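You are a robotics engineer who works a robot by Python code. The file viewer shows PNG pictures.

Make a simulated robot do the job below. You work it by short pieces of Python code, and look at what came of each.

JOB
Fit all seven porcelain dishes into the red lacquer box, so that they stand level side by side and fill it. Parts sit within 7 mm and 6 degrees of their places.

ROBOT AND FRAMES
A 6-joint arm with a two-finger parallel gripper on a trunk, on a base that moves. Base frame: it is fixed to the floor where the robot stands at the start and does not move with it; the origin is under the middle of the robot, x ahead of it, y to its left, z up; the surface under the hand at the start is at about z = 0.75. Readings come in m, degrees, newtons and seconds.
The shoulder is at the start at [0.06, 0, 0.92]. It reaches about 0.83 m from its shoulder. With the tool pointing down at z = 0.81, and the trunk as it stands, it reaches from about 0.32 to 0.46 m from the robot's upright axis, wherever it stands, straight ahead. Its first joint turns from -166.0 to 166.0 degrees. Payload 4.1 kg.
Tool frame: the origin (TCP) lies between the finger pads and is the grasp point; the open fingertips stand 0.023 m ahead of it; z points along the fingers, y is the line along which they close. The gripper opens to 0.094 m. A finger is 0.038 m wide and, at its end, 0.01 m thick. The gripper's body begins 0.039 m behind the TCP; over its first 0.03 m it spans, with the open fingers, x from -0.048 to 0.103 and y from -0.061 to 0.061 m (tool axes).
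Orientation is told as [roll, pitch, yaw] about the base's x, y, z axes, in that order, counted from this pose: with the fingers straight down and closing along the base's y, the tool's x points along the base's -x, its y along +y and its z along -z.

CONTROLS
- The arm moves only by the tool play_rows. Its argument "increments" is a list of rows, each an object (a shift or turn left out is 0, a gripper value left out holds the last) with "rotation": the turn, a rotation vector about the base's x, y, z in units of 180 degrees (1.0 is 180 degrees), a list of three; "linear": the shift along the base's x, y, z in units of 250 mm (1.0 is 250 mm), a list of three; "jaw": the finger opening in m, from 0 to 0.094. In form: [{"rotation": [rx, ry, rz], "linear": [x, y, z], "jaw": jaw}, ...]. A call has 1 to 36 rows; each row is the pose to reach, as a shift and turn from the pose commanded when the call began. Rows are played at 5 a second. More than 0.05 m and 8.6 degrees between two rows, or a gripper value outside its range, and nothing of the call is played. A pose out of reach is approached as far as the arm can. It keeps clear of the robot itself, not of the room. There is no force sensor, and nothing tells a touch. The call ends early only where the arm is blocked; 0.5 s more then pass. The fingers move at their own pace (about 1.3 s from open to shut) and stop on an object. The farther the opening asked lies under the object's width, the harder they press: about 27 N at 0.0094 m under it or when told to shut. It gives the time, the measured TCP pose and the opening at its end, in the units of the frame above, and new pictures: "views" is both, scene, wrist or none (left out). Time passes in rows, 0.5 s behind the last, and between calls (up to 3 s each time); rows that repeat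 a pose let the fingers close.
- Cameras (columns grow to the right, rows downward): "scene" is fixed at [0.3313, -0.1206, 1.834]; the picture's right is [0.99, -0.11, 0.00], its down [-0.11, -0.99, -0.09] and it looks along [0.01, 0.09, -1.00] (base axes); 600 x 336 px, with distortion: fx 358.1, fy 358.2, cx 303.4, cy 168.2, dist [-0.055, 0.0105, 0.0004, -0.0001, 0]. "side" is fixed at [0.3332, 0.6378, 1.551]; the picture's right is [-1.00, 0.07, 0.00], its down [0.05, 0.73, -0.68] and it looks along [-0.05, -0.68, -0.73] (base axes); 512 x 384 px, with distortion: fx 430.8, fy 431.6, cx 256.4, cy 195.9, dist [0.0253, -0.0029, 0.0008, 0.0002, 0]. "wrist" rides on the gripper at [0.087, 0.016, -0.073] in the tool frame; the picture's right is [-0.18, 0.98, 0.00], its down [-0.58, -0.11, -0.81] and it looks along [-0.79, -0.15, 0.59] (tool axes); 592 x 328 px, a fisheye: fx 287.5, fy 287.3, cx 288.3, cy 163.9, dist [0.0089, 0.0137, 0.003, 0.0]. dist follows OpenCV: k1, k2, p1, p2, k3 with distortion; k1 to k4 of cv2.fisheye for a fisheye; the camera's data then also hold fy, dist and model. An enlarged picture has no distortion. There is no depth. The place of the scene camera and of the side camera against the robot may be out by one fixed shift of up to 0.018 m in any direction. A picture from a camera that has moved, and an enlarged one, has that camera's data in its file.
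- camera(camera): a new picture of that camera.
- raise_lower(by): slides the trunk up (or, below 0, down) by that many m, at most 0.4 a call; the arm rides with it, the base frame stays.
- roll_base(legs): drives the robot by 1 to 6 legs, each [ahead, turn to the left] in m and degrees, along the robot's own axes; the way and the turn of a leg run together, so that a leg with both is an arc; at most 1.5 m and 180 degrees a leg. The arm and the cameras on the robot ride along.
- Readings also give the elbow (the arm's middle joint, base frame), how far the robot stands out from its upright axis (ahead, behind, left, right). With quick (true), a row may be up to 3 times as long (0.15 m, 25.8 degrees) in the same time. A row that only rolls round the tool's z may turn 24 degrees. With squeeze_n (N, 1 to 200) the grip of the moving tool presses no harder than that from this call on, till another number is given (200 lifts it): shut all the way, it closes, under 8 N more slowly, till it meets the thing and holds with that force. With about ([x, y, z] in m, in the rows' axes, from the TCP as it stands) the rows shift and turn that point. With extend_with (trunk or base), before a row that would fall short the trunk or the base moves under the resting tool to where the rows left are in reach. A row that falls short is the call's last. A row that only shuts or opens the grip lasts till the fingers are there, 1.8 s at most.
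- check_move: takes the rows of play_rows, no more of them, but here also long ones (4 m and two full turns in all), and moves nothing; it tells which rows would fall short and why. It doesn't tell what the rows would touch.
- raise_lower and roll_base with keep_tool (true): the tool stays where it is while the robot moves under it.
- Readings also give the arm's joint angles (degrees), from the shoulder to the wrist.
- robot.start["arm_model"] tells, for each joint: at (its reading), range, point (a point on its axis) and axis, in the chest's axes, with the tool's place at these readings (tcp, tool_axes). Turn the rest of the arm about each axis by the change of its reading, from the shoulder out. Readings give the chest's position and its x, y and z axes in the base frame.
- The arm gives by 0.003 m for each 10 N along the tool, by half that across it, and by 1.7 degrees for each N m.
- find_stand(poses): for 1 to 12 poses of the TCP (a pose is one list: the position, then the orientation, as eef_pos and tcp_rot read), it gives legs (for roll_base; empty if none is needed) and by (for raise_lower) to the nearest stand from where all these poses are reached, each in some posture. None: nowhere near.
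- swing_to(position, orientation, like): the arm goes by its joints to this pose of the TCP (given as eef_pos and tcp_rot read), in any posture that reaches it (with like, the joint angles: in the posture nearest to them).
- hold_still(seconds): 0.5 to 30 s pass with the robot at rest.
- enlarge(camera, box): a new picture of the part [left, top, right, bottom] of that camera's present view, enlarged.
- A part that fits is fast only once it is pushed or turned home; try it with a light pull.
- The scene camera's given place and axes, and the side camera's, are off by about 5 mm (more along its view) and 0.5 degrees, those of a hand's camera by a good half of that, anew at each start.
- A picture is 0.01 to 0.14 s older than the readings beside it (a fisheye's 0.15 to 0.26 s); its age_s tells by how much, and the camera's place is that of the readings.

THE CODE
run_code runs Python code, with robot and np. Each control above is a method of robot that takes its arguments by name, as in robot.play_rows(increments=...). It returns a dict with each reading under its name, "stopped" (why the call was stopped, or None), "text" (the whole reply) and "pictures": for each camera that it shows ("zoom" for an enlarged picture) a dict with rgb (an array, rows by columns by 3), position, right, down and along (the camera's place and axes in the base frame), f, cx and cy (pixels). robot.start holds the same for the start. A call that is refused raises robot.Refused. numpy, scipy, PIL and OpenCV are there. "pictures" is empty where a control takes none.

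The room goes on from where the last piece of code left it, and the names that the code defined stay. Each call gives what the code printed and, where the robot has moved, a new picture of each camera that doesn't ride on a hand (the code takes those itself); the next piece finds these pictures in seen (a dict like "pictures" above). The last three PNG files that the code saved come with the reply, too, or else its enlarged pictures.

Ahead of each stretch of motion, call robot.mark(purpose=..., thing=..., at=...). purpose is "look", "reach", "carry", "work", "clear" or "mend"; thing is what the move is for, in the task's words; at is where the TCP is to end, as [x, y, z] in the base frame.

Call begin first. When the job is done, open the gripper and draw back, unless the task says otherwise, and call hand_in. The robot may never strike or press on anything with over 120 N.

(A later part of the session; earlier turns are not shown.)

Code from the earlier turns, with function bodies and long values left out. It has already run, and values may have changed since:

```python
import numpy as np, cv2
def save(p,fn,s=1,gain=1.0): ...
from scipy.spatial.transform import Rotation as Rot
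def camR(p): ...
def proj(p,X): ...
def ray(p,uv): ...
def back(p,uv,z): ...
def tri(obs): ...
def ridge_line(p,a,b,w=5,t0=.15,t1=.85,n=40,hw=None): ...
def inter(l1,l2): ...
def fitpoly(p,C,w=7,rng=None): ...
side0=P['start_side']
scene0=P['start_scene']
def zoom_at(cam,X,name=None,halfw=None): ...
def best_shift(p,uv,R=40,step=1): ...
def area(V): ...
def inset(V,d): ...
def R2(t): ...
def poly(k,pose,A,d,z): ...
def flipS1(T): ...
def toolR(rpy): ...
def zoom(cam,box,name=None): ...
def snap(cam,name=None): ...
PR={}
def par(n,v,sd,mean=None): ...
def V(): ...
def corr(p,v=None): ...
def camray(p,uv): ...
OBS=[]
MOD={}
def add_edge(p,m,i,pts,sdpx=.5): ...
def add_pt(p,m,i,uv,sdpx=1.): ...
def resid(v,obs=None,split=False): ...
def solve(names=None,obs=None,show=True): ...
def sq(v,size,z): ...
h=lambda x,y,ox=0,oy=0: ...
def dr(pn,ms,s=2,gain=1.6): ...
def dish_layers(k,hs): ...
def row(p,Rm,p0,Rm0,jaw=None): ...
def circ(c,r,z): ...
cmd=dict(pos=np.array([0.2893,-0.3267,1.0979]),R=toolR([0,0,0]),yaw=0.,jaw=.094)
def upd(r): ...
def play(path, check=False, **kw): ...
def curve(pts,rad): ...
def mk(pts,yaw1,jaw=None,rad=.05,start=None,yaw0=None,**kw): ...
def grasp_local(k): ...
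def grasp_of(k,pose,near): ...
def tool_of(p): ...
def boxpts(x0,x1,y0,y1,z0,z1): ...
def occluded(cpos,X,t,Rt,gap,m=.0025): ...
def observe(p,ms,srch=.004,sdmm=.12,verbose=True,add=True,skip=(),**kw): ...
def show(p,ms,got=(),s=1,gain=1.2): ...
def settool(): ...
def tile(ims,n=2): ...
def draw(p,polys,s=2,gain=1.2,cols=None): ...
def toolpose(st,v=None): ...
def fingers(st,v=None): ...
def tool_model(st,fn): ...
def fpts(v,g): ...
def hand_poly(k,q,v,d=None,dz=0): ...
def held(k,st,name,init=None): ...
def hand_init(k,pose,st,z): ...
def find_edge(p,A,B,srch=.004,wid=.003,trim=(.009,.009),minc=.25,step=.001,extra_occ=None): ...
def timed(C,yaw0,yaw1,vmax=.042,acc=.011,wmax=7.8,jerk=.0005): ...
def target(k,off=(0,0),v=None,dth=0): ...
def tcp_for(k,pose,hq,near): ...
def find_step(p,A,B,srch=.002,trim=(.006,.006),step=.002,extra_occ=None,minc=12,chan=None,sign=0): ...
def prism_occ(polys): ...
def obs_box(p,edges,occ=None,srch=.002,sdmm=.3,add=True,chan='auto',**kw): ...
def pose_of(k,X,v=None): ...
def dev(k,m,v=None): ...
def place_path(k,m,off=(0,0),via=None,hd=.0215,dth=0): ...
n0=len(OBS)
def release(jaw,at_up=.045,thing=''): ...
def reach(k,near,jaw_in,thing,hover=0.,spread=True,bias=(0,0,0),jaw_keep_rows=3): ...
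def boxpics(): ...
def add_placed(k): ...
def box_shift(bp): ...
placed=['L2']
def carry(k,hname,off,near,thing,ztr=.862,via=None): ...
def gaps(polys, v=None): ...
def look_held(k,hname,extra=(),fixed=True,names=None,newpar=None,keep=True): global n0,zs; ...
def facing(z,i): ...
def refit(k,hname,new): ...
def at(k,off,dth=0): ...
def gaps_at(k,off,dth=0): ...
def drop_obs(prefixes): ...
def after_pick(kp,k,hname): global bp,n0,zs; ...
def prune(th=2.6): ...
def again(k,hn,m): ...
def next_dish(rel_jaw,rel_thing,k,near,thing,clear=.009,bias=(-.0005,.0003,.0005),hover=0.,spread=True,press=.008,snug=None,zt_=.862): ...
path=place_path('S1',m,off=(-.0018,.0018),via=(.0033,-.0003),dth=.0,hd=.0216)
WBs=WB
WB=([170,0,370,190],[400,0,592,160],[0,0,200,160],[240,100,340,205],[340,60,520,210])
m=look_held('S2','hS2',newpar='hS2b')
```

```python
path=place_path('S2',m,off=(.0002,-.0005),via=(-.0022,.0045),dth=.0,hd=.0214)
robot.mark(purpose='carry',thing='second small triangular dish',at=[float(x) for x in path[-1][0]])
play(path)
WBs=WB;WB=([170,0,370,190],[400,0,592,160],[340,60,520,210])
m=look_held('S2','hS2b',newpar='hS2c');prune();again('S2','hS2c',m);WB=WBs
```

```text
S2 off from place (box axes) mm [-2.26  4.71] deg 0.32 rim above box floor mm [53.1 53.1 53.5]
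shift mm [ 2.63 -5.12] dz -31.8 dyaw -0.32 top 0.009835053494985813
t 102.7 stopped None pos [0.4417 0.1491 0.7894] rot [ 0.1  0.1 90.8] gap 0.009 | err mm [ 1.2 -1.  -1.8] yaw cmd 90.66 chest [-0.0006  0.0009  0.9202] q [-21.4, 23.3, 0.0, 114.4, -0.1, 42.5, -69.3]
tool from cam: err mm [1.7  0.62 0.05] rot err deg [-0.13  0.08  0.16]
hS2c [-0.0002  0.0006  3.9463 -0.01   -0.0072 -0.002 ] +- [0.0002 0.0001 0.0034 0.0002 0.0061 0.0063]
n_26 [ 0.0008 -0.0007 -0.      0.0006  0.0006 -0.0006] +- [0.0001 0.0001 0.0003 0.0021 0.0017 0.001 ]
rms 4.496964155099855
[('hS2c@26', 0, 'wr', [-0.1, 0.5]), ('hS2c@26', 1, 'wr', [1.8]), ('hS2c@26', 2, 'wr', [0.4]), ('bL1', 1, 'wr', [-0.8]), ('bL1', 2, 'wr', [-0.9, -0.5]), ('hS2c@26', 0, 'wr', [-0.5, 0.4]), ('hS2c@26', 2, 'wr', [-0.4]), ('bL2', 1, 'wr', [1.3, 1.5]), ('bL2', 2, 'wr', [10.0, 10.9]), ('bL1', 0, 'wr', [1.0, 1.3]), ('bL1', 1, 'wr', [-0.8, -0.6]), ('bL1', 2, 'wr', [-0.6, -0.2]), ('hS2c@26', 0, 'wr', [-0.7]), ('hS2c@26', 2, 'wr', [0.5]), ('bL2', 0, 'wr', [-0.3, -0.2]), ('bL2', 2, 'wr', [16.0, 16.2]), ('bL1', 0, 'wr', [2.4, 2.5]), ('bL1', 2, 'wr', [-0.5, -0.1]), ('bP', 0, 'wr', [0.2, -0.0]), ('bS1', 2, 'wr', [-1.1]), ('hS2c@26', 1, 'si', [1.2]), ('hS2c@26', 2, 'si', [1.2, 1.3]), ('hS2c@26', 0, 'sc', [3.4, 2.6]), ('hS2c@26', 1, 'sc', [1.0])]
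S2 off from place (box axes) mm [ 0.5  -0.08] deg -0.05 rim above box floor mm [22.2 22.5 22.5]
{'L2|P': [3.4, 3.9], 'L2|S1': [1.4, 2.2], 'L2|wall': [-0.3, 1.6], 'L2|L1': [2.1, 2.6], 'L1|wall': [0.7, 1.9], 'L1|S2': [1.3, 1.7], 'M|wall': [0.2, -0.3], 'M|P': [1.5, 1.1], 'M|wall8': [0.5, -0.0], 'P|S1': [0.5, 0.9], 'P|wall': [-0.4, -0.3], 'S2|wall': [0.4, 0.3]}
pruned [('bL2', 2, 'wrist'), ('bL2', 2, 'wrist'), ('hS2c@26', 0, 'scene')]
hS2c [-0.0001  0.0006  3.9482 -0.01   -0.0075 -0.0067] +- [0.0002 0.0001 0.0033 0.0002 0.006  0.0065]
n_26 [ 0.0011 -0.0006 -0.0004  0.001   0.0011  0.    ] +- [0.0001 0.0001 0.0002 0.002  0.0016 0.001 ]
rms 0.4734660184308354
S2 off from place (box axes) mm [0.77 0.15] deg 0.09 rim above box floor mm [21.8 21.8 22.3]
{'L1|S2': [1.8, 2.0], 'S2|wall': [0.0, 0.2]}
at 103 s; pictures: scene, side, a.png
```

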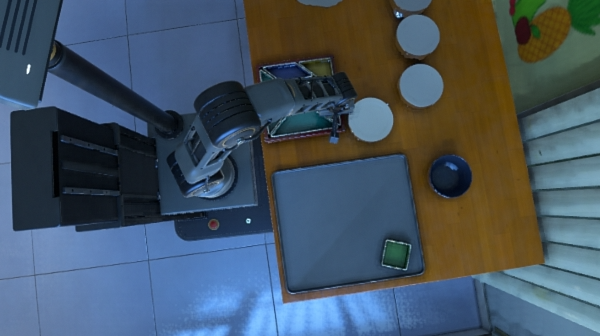

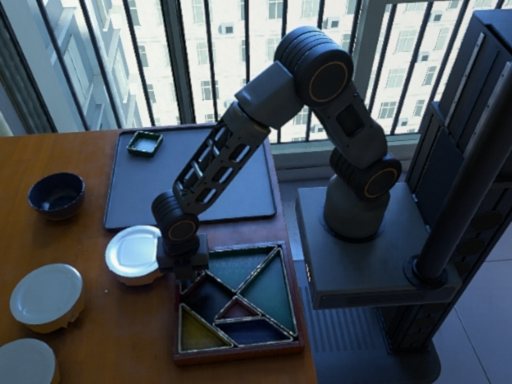

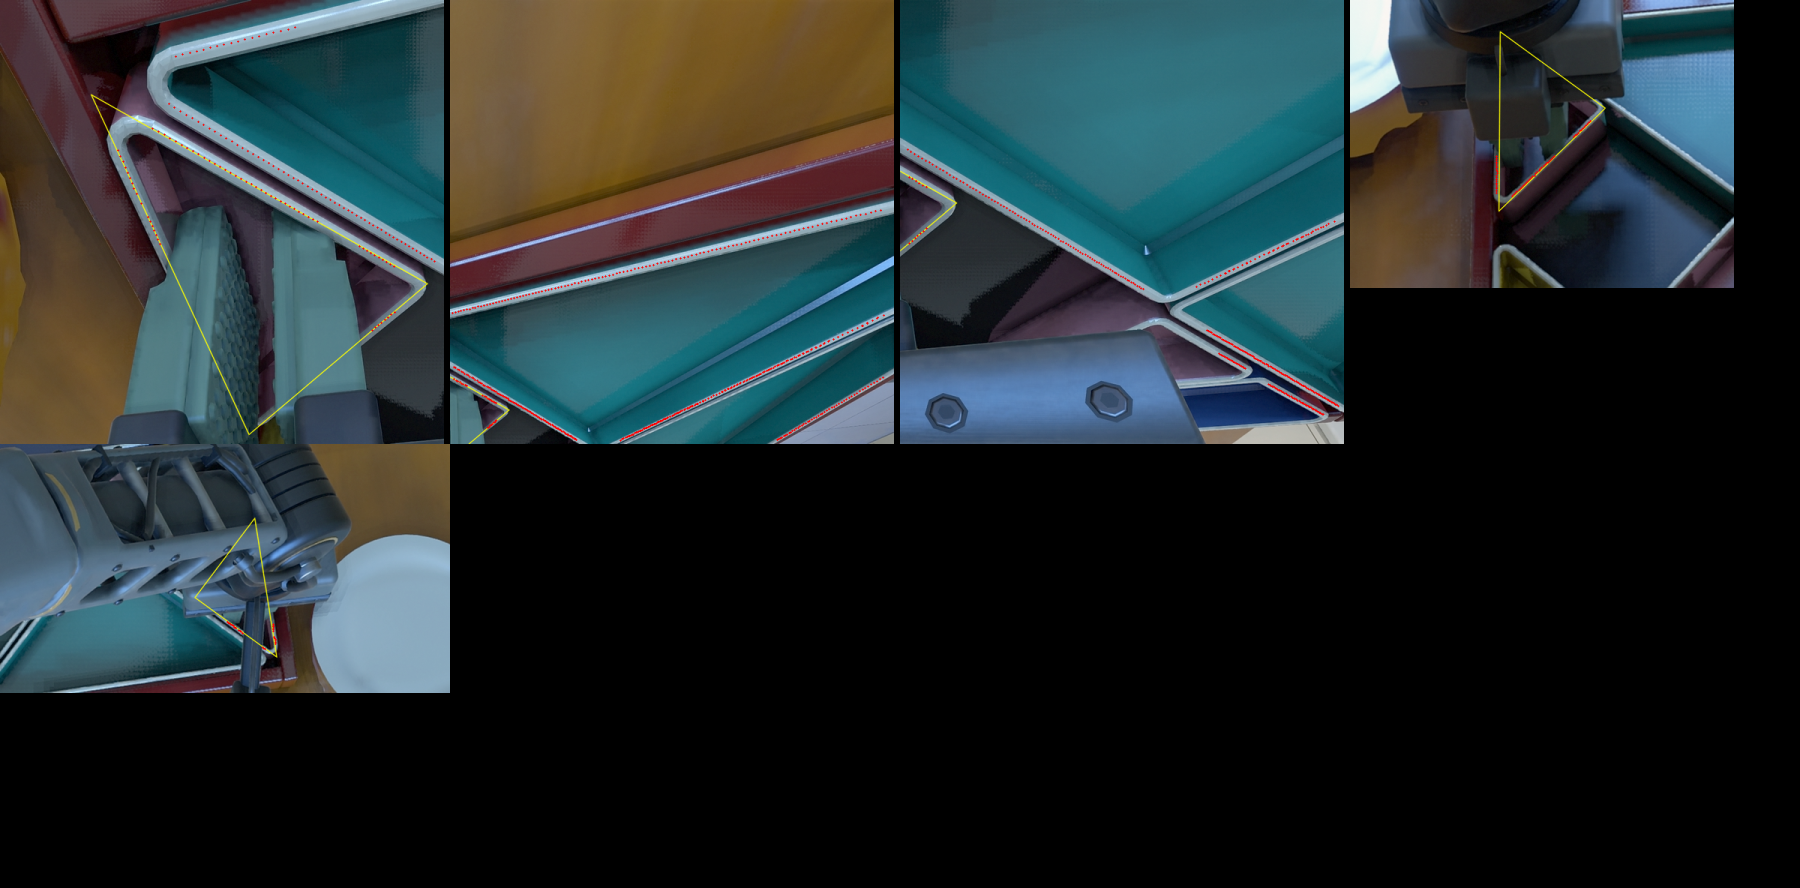

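```python
last_pose=pose_of('S2',MOD[m](V()))
next_dish(.001,'second small triangular dish','Q',72,'square dish',clear=.009,bias=(-.0007,.0005,.0003),zt_=.87,press=.007)
m=after_pick('S2','Q','hQ')
for o_ in ((0,0),(-.0005,.001)): print(o_,gaps_at('Q',o_,0))
```

```text
Q [ 0.5765 -0.2912  0.785 ] 71.89136772347092 0.05011217389319887 20 every row is in reach
t 103.5 stopped None pos [0.4417 0.1492 0.7893] rot [ 0.1  0.1 90.8] gap 0.0 | err mm [ 1.2 -0.9 -1.9] yaw cmd 90.66 chest [-0.0006  0.0009  0.9201] q [-21.4, 23.3, 0.0, 114.4, -0.1, 42.5, -69.3]
t 112.4 stopped None pos [ 0.5775 -0.2926  0.7851] rot [ 0.2  0.  72.1] gap 0.0511 | err mm [ 1.  -1.4  0.1] yaw cmd 71.89 chest [-0.0006  0.0007  0.9201] q [29.5, 54.2, 0.0, 61.2, 0.0, 64.7, -101.6]
tool from cam: err mm [ 0.27 -0.98 -0.04] rot err deg [0.01 0.01 0.21]
box corner shifts mm [[-0.03, -0.01], [0.01, -0.01], [0.0, 0.01], [-0.04, -0.01]]
b_L2 [0.2745 0.2004 2.3992] +- [0.     0.0001 0.0009]
b_L1 [ 0.3507  0.1288 -2.3169] +- [0.0001 0.0001 0.0012]
b_M [0.4198 0.2786 3.1705] +- [0.0001 0.0001 0.0017]
b_P [ 0.3192  0.2847 -0.7506] +- [0.0001 0.0001 0.0012]
b_S1 [0.3454 0.2409 0.8157] +- [0.0001 0.0001 0.003 ]
b_S2 [ 0.4424  0.1496 -0.7415] +- [0.0001 0.0001 0.0029]
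rms 0.6081603579073672
L2 off from place (box axes) mm [-0.21  1.1 ] deg 0.52 rim above box floor mm [21.6 21.6 21.6]
L1 off from place (box axes) mm [-0.01  0.44] deg 0.31 rim above box floor mm [21.6 21.6 21.6]
M off from place (box axes) mm [0.74 0.87] deg -0.29 rim above box floor mm [21.6 21.6 21.6]
P off from place (box axes) mm [1.41 1.23] deg 0.05 rim above box floor mm [21.6 21.6 21.6 21.6]
S1 off from place (box axes) mm [-1.49  2.45] deg -0.20 rim above box floor mm [21.6 21.6 21.6]
S2 off from place (box axes) mm [ 0.57 -0.3 ] deg 0.57 rim above box floor mm [21.6 21.6 21.6]
{'L2|P': [3.4, 3.9], 'L2|S1': [1.5, 2.2], 'L2|wall': [-0.3, 1.6], 'L2|L1': [2.1, 2.6], 'L1|wall': [0.7, 1.8], 'L1|S2': [1.7, 1.4], 'M|wall': [0.1, -0.3], 'M|P': [1.5, 1.1], 'M|wall8': [0.4, -0.0], 'P|S1': [0.5, 0.9], 'P|wall': [-0.4, -0.3], 'S2|wall': [-0.2, 0.7]}
expected in hand [ 0.0006 -0.0003 -3.1453 -0.0103  0.      0.    ]
hQ [ 0.0007  0.     -3.1454 -0.0095 -0.0046 -0.0021] +- [0.0001 0.0001 0.0052 0.0002 0.0043 0.0022]
n_28 [ 0.0004  0.     -0.0009 -0.0009 -0.0006  0.0004] +- [0.0002 0.0002 0.0003 0.0021 0.002  0.0021]
rms 0.5752579306081625
[(1, 'wr', [0.1, 0.2]), (2, 'wr', [0.2]), (3, 'wr', [-0.2, 0.1]), (0, 'wr', [0.3]), (1, 'wr', [0.0, 0.2]), (3, 'wr', [-0.1, 0.3]), (3, 'wr', [0.1, 0.5]), (0, 'si', [1.0]), (2, 'si', [1.6]), (3, 'si', [1.0, 0.6]), (3, 'sc', [-0.5, -0.5])]
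(0, 0) {'L1|Q': [1.5, 1.8], 'M|Q': [3.0, 2.7], 'S1|Q': [4.7, 4.5], 'S2|Q': [2.1, 2.7]}
(-0.0005, 0.001) {'L1|Q': [1.8, 2.2], 'M|Q': [2.6, 2.3], 'S1|Q': [3.7, 3.4], 'S2|Q': [3.1, 3.7]}
at 117 s; pictures: scene, side, a.png
```

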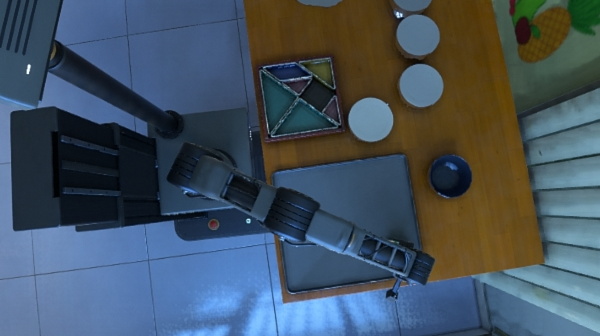

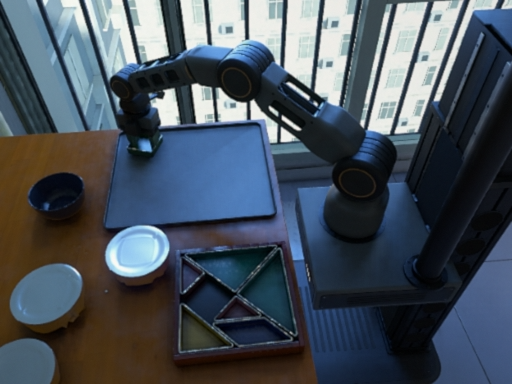

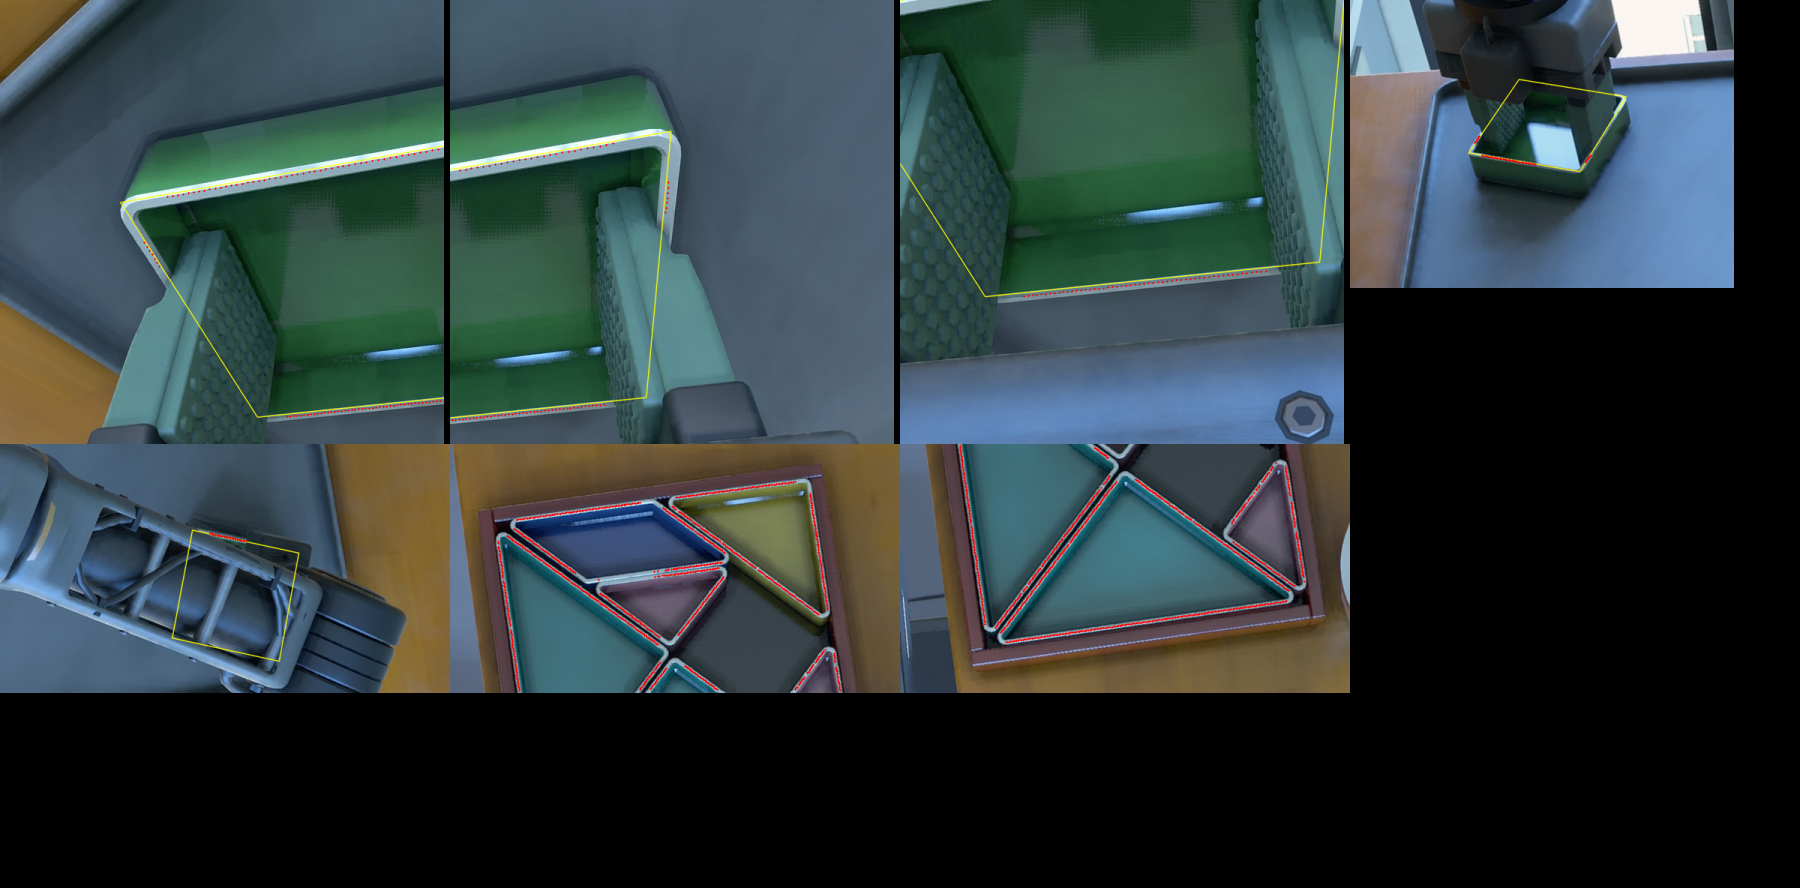

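```python
WB=([110,0,310,190],[280,0,470,190],[400,0,592,160],[0,0,200,160],[200,100,380,205],[40,110,240,230])
carry('Q','hQ',(-.0003-.0014,.0012),47,'square dish',ztr=.872)
m=look_held('Q','hQ',newpar='hQb');prune();again('Q','hQb',m)
```

```text
[0.401  0.2043] 47.16144684419402 0.8220228967591253 20 every row is in reach
t 123.2 stopped None pos [0.4025 0.2043 0.8214] rot [ 0.3  0.1 47. ] gap 0.0511 | err mm [ 1.5  0.  -0.6] yaw cmd 47.16 chest [-0.0005  0.001   0.9201] q [-30.7, 17.9, 0.0, 115.9, 0.3, 46.3, -16.6]
tool from cam: err mm [ 0.56 -0.8   0.26] rot err deg [ 0.07  0.22 -0.13]
hQb [ 0.0007 -0.0001 -3.1424 -0.0092 -0.0026 -0.0003] +- [0.0001 0.0001 0.0034 0.0001 0.0039 0.0017]
n_29 [ 0.0015  0.0007 -0.0013  0.0005  0.0005  0.0003] +- [0.0001 0.0001 0.0001 0.0007 0.0012 0.0006]
rms 0.8224405413369049
[('hQb@29', 1, 'wr', [-0.0, 0.5]), ('hQb@29', 2, 'wr', [-0.1]), ('hQb@29', 3, 'wr', [-0.5, 0.2]), ('bL1', 2, 'wr', [0.2, -0.4]), ('bS2', 0, 'wr', [-1.9, -1.6]), ('bS2', 1, 'wr', [1.5, 1.7]), ('hQb@29', 0, 'wr', [0.5]), ('hQb@29', 1, 'wr', [-0.6, -0.3]), ('hQb@29', 3, 'wr', [0.1, 0.3]), ('bL1', 2, 'wr', [-1.5, -1.5]), ('bM', 0, 'wr', [-0.6, -0.4]), ('bM', 1, 'wr', [-1.0, -1.2]), ('bM', 2, 'wr', [-0.3]), ('bP', 1, 'wr', [-0.7, -1.1]), ('bP', 2, 'wr', [0.2, 0.1]), ('bS1', 1, 'wr', [0.6, 0.7]), ('bS1', 2, 'wr', [-1.5, -0.8]), ('hQb@29', 0, 'wr', [-0.2]), ('hQb@29', 1, 'wr', [0.1]), ('bL2', 0, 'wr', [-0.9, -0.3]), ('bL2', 2, 'wr', [-0.1, 0.0]), ('bL1', 0, 'wr', [-0.6, 0.1]), ('bL1', 2, 'wr', [-1.9]), ('bM', 0, 'wr', [-1.2, -0.7]), ('bM', 1, 'wr', [-0.3, -0.9]), ('bP', 0, 'wr', [0.3, 0.3]), ('bP', 1, 'wr', [-1.1]), ('bP', 2, 'wr', [-0.9, -0.9]), ('bP', 3, 'wr', [-1.2, -0.7]), ('bS1', 1, 'wr', [-0.4, -0.8]), ('bS1', 2, 'wr', [-0.8, -0.3]), ('hQb@29', 2, 'wr', [0.5]),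 ('bL1', 1, 'wr', [-0.9, -0.8]), ('bL1', 2, 'wr', [-1.8, -1.8]), ('bS2', 0, 'wr', [0.2, 0.5]), ('bS2', 1, 'wr', [-0.6, -0.4]), ('hQb@29', 3, 'wr', [-0.2, 0.5]), ('bM', 2, 'wr', [-0.8]), ('hQb@29', 1, 'wr', [0.6]), ('hQb@29', 2, 'wr', [0.6]), ('bS2', 0, 'wr', [-0.1, 0.2]), ('bS2', 1, 'wr', [-0.5, -0.3]), ('hQb@29', 0, 'si', [1.2, 0.2]), ('hQb@29', 3, 'si', [0.4, 0.3]), ('hQb@29', 1, 'sc', [0.3, 0.6]), ('hQb@29', 2, 'sc', [0.9])]
Q off from place (box axes) mm [0.39 1.04] deg 0.05 rim above box floor mm [53.  53.1 52.9 52.8]
{'L2|P': [3.4, 3.9], 'L2|S1': [1.5, 2.2], 'L2|wall': [-0.3, 1.6], 'L2|L1': [2.1, 2.6], 'L1|wall': [0.7, 1.8], 'L1|S2': [1.7, 1.4], 'L1|Q': [2.5, 2.8], 'M|wall': [0.1, -0.3], 'M|P': [1.5, 1.1], 'M|Q': [2.0, 1.6], 'M|wall8': [0.4, -0.0], 'P|S1': [0.5, 0.9], 'P|wall': [-0.4, -0.3], 'S1|Q': [4.3, 4.0], 'S2|wall': [-0.2, 0.7], 'S2|Q': [2.5, 3.1]}
pruned []
hQb [ 0.0007 -0.0001 -3.1424 -0.0092 -0.0026 -0.0003] +- [0.0001 0.0001 0.0034 0.0001 0.0039 0.0017]
n_29 [ 0.0015  0.0007 -0.0013  0.0005  0.0005  0.0003] +- [0.0001 0.0001 0.0001 0.0007 0.0012 0.0006]
rms 0.8224403225003499
Q off from place (box axes) mm [0.39 1.04] deg 0.05 rim above box floor mm [53.  53.1 52.9 52.8]
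{'L1|Q': [2.5, 2.8], 'M|Q': [2.0, 1.6], 'S1|Q': [4.3, 4.0], 'S2|Q': [2.5, 3.1]}
at 125 s; pictures: scene, side, a.png
```

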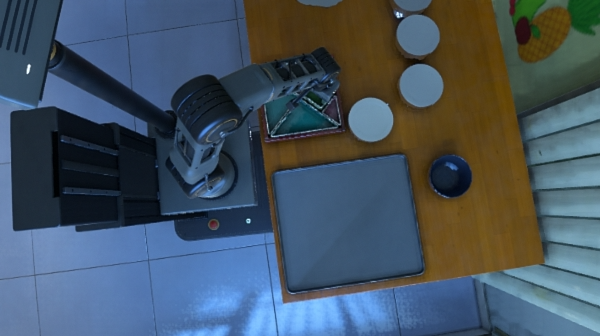

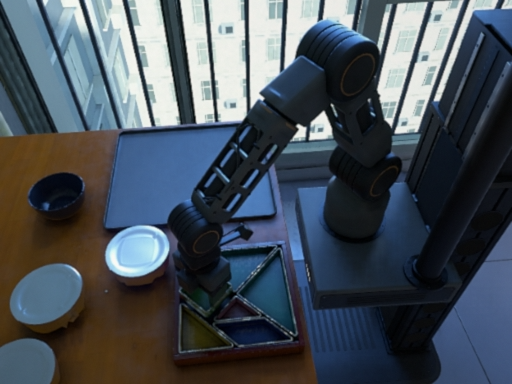

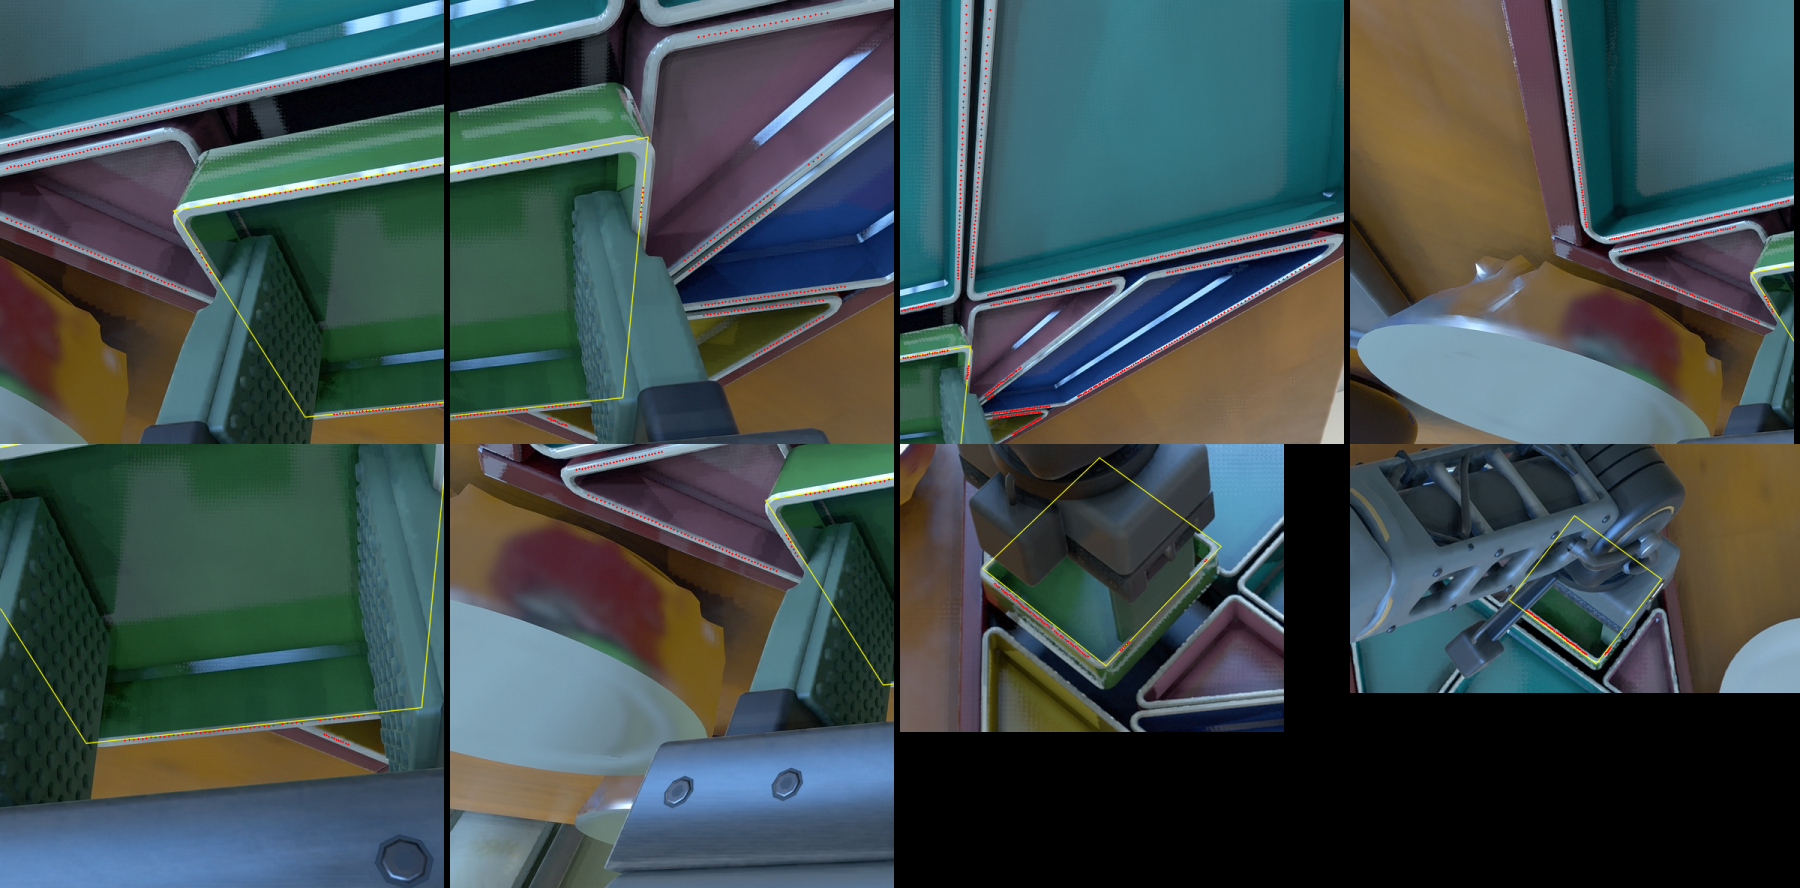

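```python
path=place_path('Q',m,off=(-.0006,.0008),via=(-.0006,.0008),dth=.0,hd=.0215)
robot.mark(purpose='carry',thing='square dish',at=[float(x) for x in path[-1][0]])
play(path)
WB=([110,0,310,190],[280,0,470,190],[200,100,380,205])
m=look_held('Q','hQb',newpar='hQc');prune();again('Q','hQc',m)
```

```text
Q off from place (box axes) mm [0.39 1.04] deg 0.05 rim above box floor mm [53.  53.1 52.9 52.8]
shift mm [-0.98 -0.27] dz -31.5 dyaw -0.05 top 0.009451551282337767
t 127.5 stopped None pos [0.4011 0.2027 0.7908] rot [ 0.2  0.  47. ] gap 0.0511 | err mm [ 1.1 -1.3  0.2] yaw cmd 47.11 chest [-0.0006  0.0009  0.9201] q [-30.7, 21.4, 0.0, 117.4, 0.3, 41.2, -16.7]
tool from cam: err mm [ 1.36 -2.76  0.31] rot err deg [ 0.04  0.13 -0.07]
hQc [ 0.0008  0.0001 -3.1431 -0.0093 -0.0009  0.0008] +- [0.0001 0.0001 0.0037 0.0001 0.0041 0.002 ]
n_30 [ 0.0006  0.0021 -0.001   0.0007  0.0012  0.0009] +- [0.0001 0.0001 0.0001 0.0011 0.0016 0.0012]
rms 0.46801046996073525
[('hQc@30', 1, 'wr', [0.1, 0.5]), ('hQc@30', 2, 'wr', [0.3]), ('hQc@30', 3, 'wr', [-0.3, -0.1]), ('bL1', 2, 'wr', [-1.1, -1.0]), ('bM', 1, 'wr', [0.1]), ('bS2', 0, 'wr', [-0.6, -0.4]), ('bS2', 1, 'wr', [0.1, 0.2]), ('hQc@30', 0, 'wr', [-0.1]), ('hQc@30', 1, 'wr', [-0.3, -0.0]), ('hQc@30', 3, 'wr', [-0.0, 0.2]), ('bL2', 0, 'wr', [-0.3]), ('bL2', 2, 'wr', [0.4]), ('bL1', 0, 'wr', [-0.3]), ('bM', 1, 'wr', [-0.5, 0.1]), ('bP', 2, 'wr', [-0.5, -0.4]), ('bS1', 0, 'wr', [-1.2]), ('bS1', 1, 'wr', [-0.3, -0.1]), ('bS1', 2, 'wr', [-0.9]), ('hQc@30', 3, 'wr', [0.1, 0.3]), ('bM', 1, 'wr', [-0.3, -0.0]), ('hQc@30', 0, 'si', [1.0, -0.4]), ('hQc@30', 3, 'si', [-0.2, 0.4]), ('hQc@30', 0, 'sc', [0.4]), ('hQc@30', 1, 'sc', [-0.0, 0.2]), ('hQc@30', 2, 'sc', [0.4])]
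Q off from place (box axes) mm [-0.85  0.33] deg 0.06 rim above box floor mm [21.7 21.8 21.6 21.5]
{'L2|P': [3.4, 3.9], 'L2|S1': [1.5, 2.2], 'L2|wall': [-0.3, 1.6], 'L2|L1': [2.1, 2.6], 'L1|wall': [0.7, 1.8], 'L1|S2': [1.7, 1.4], 'L1|Q': [1.1, 1.4], 'M|wall': [0.1, -0.3], 'M|P': [1.5, 1.1], 'M|Q': [3.4, 3.0], 'M|wall8': [0.4, -0.0], 'P|S1': [0.5, 0.9], 'P|wall': [-0.4, -0.3], 'S1|Q': [3.9, 3.6], 'S2|wall': [-0.2, 0.7], 'S2|Q': [2.9, 3.5]}
pruned []
hQc [ 0.0008  0.0001 -3.1431 -0.0093 -0.0009  0.0008] +- [0.0001 0.0001 0.0037 0.0001 0.0041 0.002 ]
n_30 [ 0.0006  0.0021 -0.001   0.0007  0.0012  0.0009] +- [0.0001 0.0001 0.0001 0.0011 0.0016 0.0012]
rms 0.46801126313357777
Q off from place (box axes) mm [-0.85  0.33] deg 0.06 rim above box floor mm [21.7 21.8 21.6 21.5]
{'L1|Q': [1.1, 1.4], 'M|Q': [3.4, 3.0], 'S1|Q': [3.9, 3.6], 'S2|Q': [2.9, 3.5]}
at 129 s; pictures: scene, side, a.png
```

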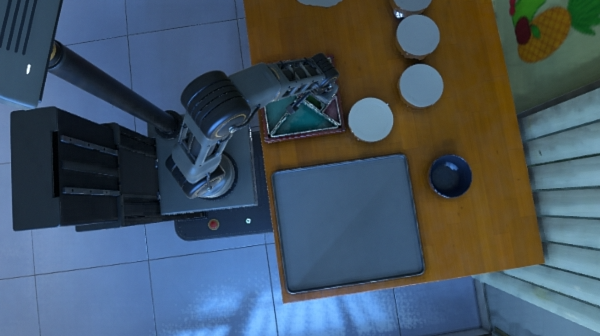

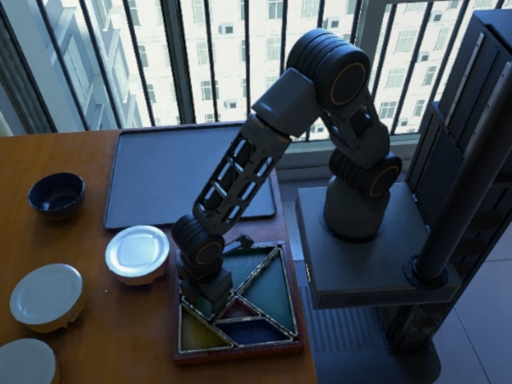

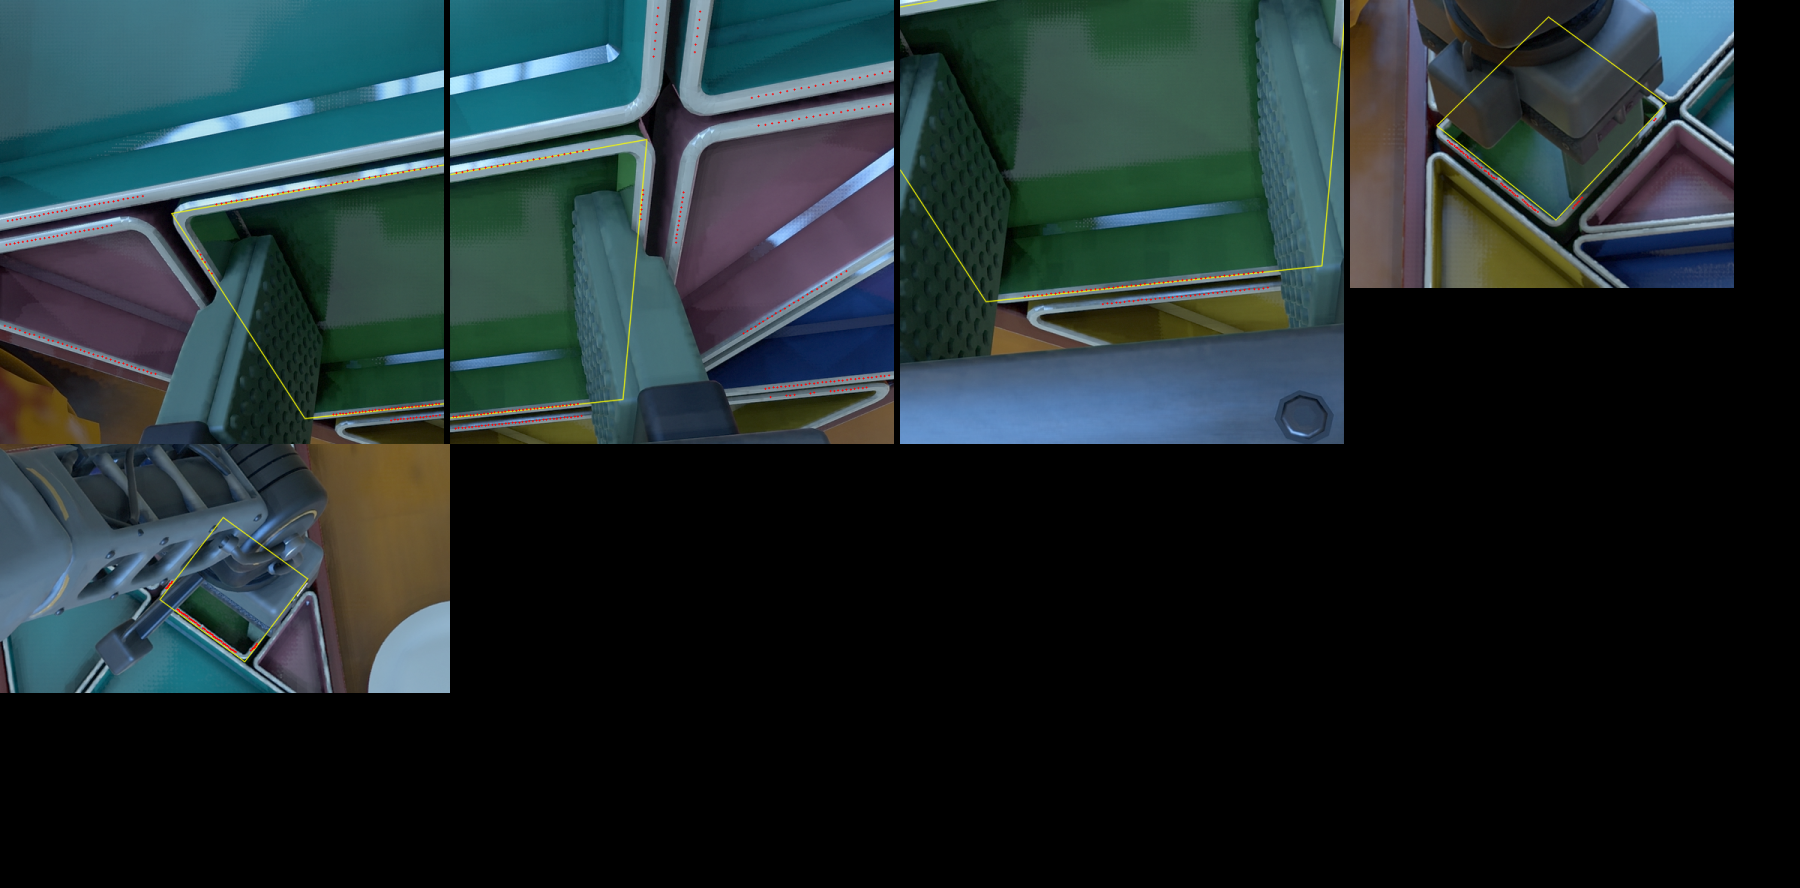

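```python
last_pose=pose_of('Q',MOD[m](V()));c0=cmd['pos'].copy();end=np.array([.39,-.08,.96])
path=mk([np.r_[c0[:2],.90],end],20.,.094,rad=[(.06,.12)])
path=[(p,y,.041 if p[2]<.84 else .094) for p,y,j in path]
txt=play(path,check=True);print(txt,len(path));assert 'every row' in txt
robot.mark(purpose='clear',thing='square dish',at=[float(x) for x in end])
play([(c0,cmd['yaw'],.041)]);play(path)
after_pick('Q',None,None)
# free height and tilt for each dish
fo=[o for o in OBS[n0:]]
for k in placed:
    par('f_'+k,np.r_[PR['b_'+k][0],PR['zb'][0],0,0],[.01,.01,.1,.01,.1,.1])
    def mf(v,k=k):
        q=v['f_'+k];X=poly(k,[0,0,q[2]],v['A'][0],v['d'][0],0);return X@Rot.from_rotvec([q[4],q[5],0]).as_matrix().T+[q[0],q[1],q[3]]
    MOD['f'+k]=mf;ob=[dict(o,m='f'+k) for o in fo if o['m']=='b'+k];solve(['f_'+k],ob,show=False);dev(k,'f'+k)
a=zoom('scene',[245,48,360,148]);b=zoom('side',[160,235,320,368])
tile([draw(a,[],2,1.4),draw(b,[],2,1.4)],1).save('a.png')
```

```text
every row is in reach 15
t 131.7 stopped None pos [0.4011 0.2029 0.7907] rot [ 0.2  0.  47. ] gap 0.0411 | err mm [ 1.1 -1.1  0.1] yaw cmd 47.11 chest [-0.0006  0.0009  0.9201] q [-30.7, 21.5, 0.0, 117.4, 0.2, 41.2, -16.5]
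t 134.9 stopped None pos [ 0.3906 -0.0798  0.9583] rot [ 0.3  0.2 20.1] gap 0.0938 | err mm [ 0.6  0.2 -1.7] yaw cmd 20.00 chest [-0.0006  0.0008  0.9201] q [13.7, -3.6, 0.0, 116.5, 0.2, 67.3, -34.0]
tool from cam: err mm [ 1.58 -1.37 -0.95] rot err deg [0.23 0.07 0.12]
box corner shifts mm [[-0.02, -0.0], [0.02, -0.0], [-0.03, -0.01], [-0.03, 0.0]]
b_L2 [0.2745 0.2004 2.3993] +- [0.     0.0001 0.0009]
b_L1 [ 0.3505  0.1288 -2.3164] +- [0.0001 0.0001 0.0012]
b_M [0.4198 0.2786 3.1715] +- [0.0001 0.0001 0.0017]
b_P [ 0.3192  0.2847 -0.7509] +- [0.0001 0.0001 0.0012]
b_S1 [0.3453 0.2409 0.8157] +- [0.0001 0.0001 0.003 ]
b_S2 [ 0.4424  0.1494 -0.7403] +- [0.0001 0.0001 0.0029]
b_Q [ 0.4023  0.2041 -2.3185] +- [0.0001 0.0001 0.0026]
rms 0.6959401628116403
L2 off from place (box axes) mm [-0.2   1.04] deg 0.53 rim above box floor mm [21.6 21.6 21.6]
L1 off from place (box axes) mm [-0.12  0.36] deg 0.34 rim above box floor mm [21.6 21.6 21.6]
M off from place (box axes) mm [0.71 0.91] deg -0.23 rim above box floor mm [21.6 21.6 21.6]
P off from place (box axes) mm [1.39 1.23] deg 0.03 rim above box floor mm [21.6 21.6 21.6 21.6]
S1 off from place (box axes) mm [-1.56  2.45] deg -0.20 rim above box floor mm [21.6 21.6 21.6]
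S2 off from place (box axes) mm [ 0.6  -0.44] deg 0.64 rim above box floor mm [21.6 21.6 21.6]
Q off from place (box axes) mm [-0.93  0.41] deg 0.22 rim above box floor mm [21.6 21.6 21.6 21.6]
{'L2|P': [3.4, 3.9], 'L2|S1': [1.4, 2.2], 'L2|wall': [-0.3, 1.6], 'L2|L1': [2.1, 2.5], 'L1|wall': [0.6, 1.8], 'L1|S2': [1.7, 1.4], 'L1|Q': [1.3, 1.5], 'M|wall': [0.0, -0.3], 'M|P': [1.4, 1.2], 'M|Q': [3.5, 3.0], 'M|wall8': [0.4, 0.0], 'P|S1': [0.5, 0.9], 'P|wall': [-0.4, -0.3], 'S1|Q': [3.9, 3.5], 'S2|wall': [-0.3, 0.8], 'S2|Q': [3.2, 3.6]}
rms 0.5469928632769109
L2 off from place (box axes) mm [-0.21  1.07] deg 0.55 rim above box floor mm [21.9 21.3 21.5]
rms 0.6023151686598712
L1 off from place (box axes) mm [-0.12  0.35] deg 0.32 rim above box floor mm [22.1 21.3 21.3]
rms 0.4377935705223746
M off from place (box axes) mm [0.76 0.86] deg -0.23 rim above box floor mm [21.  21.5 21.5]
rms 0.5465258146816708
P off from place (box axes) mm [1.4  1.15] deg 0.07 rim above box floor mm [21.2 21.2 21.5 21.5]
rms 0.5642991819326934
S1 off from place (box axes) mm [-1.55  2.5 ] deg -0.25 rim above box floor mm [21.7 21.8 21.9]
rms 0.5139661337726484
S2 off from place (box axes) mm [ 0.63 -0.36] deg 0.56 rim above box floor mm [22.4 21.4 21.1]
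rms 0.6154373812273052
Q off from place (box axes) mm [-0.95  0.41] deg 0.07 rim above box floor mm [22.  21.8 21.3 21.6]
at 135 s; pictures: scene, side, a.png
```

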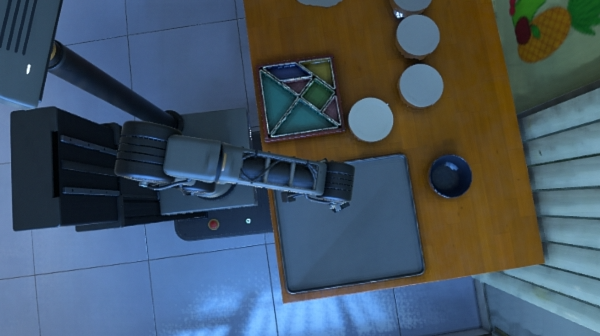

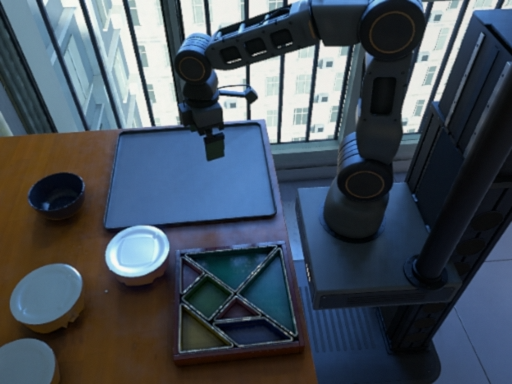

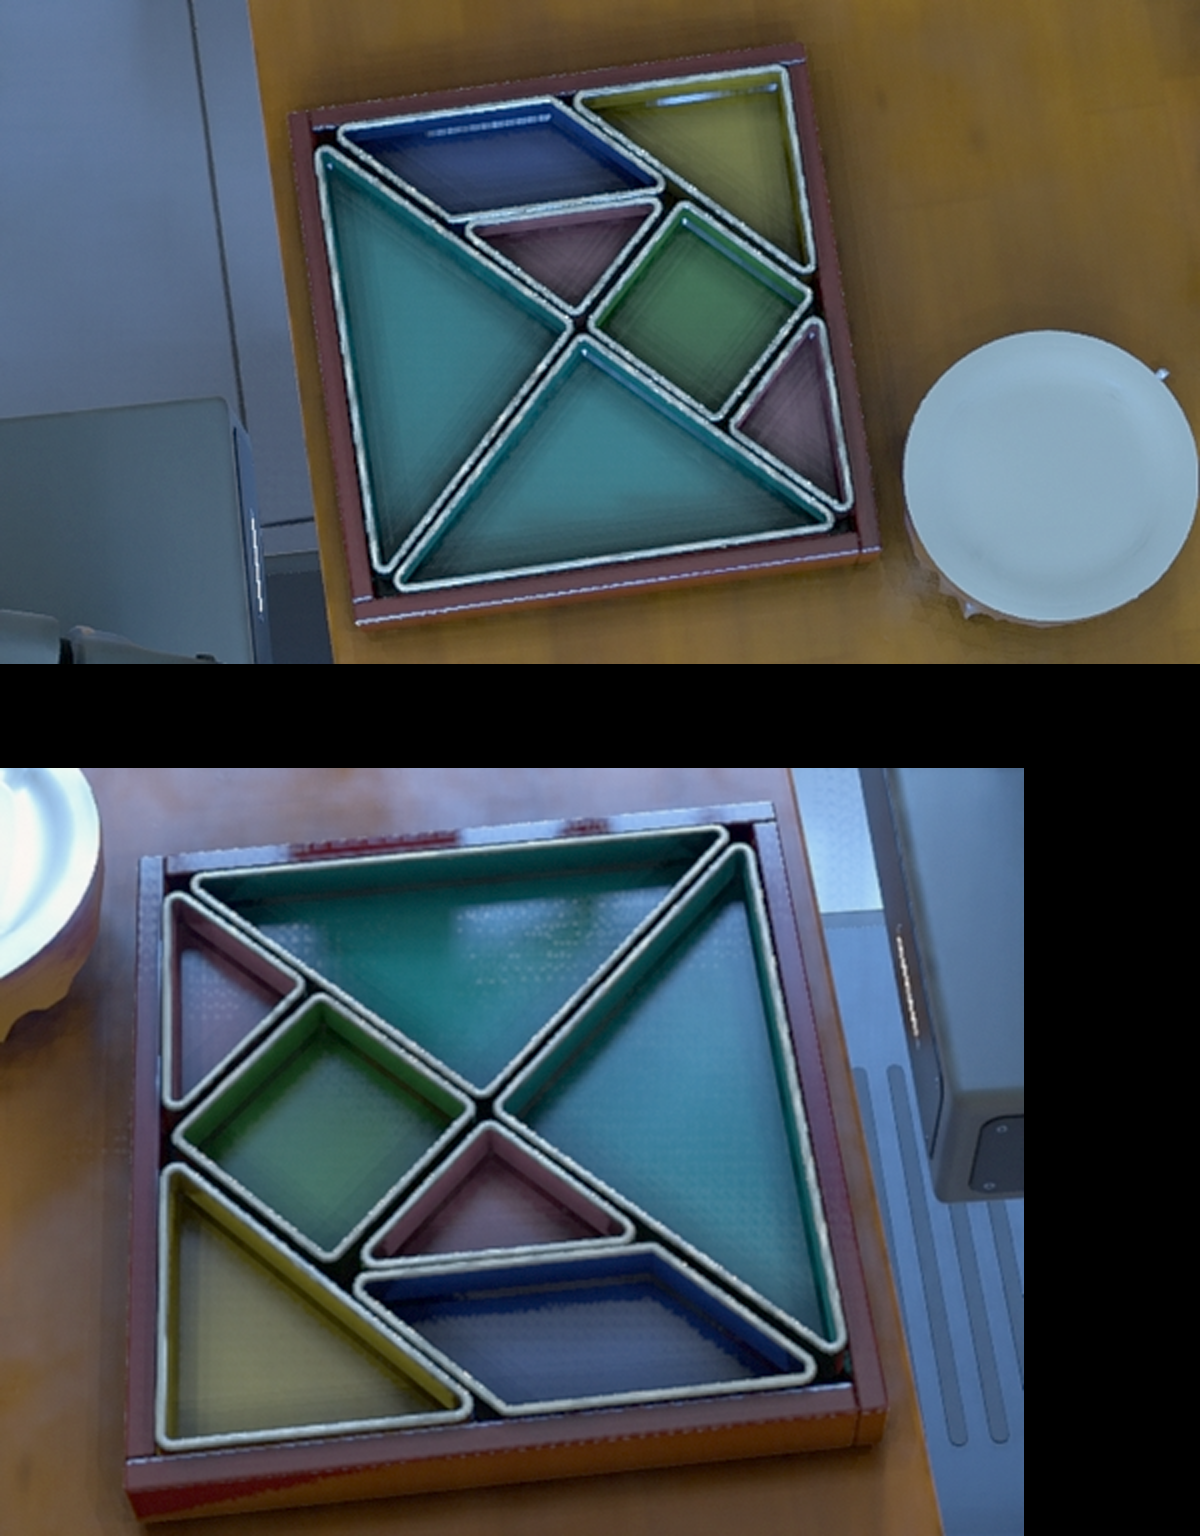

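Request:
hand_in()

```text
Handed in.
```

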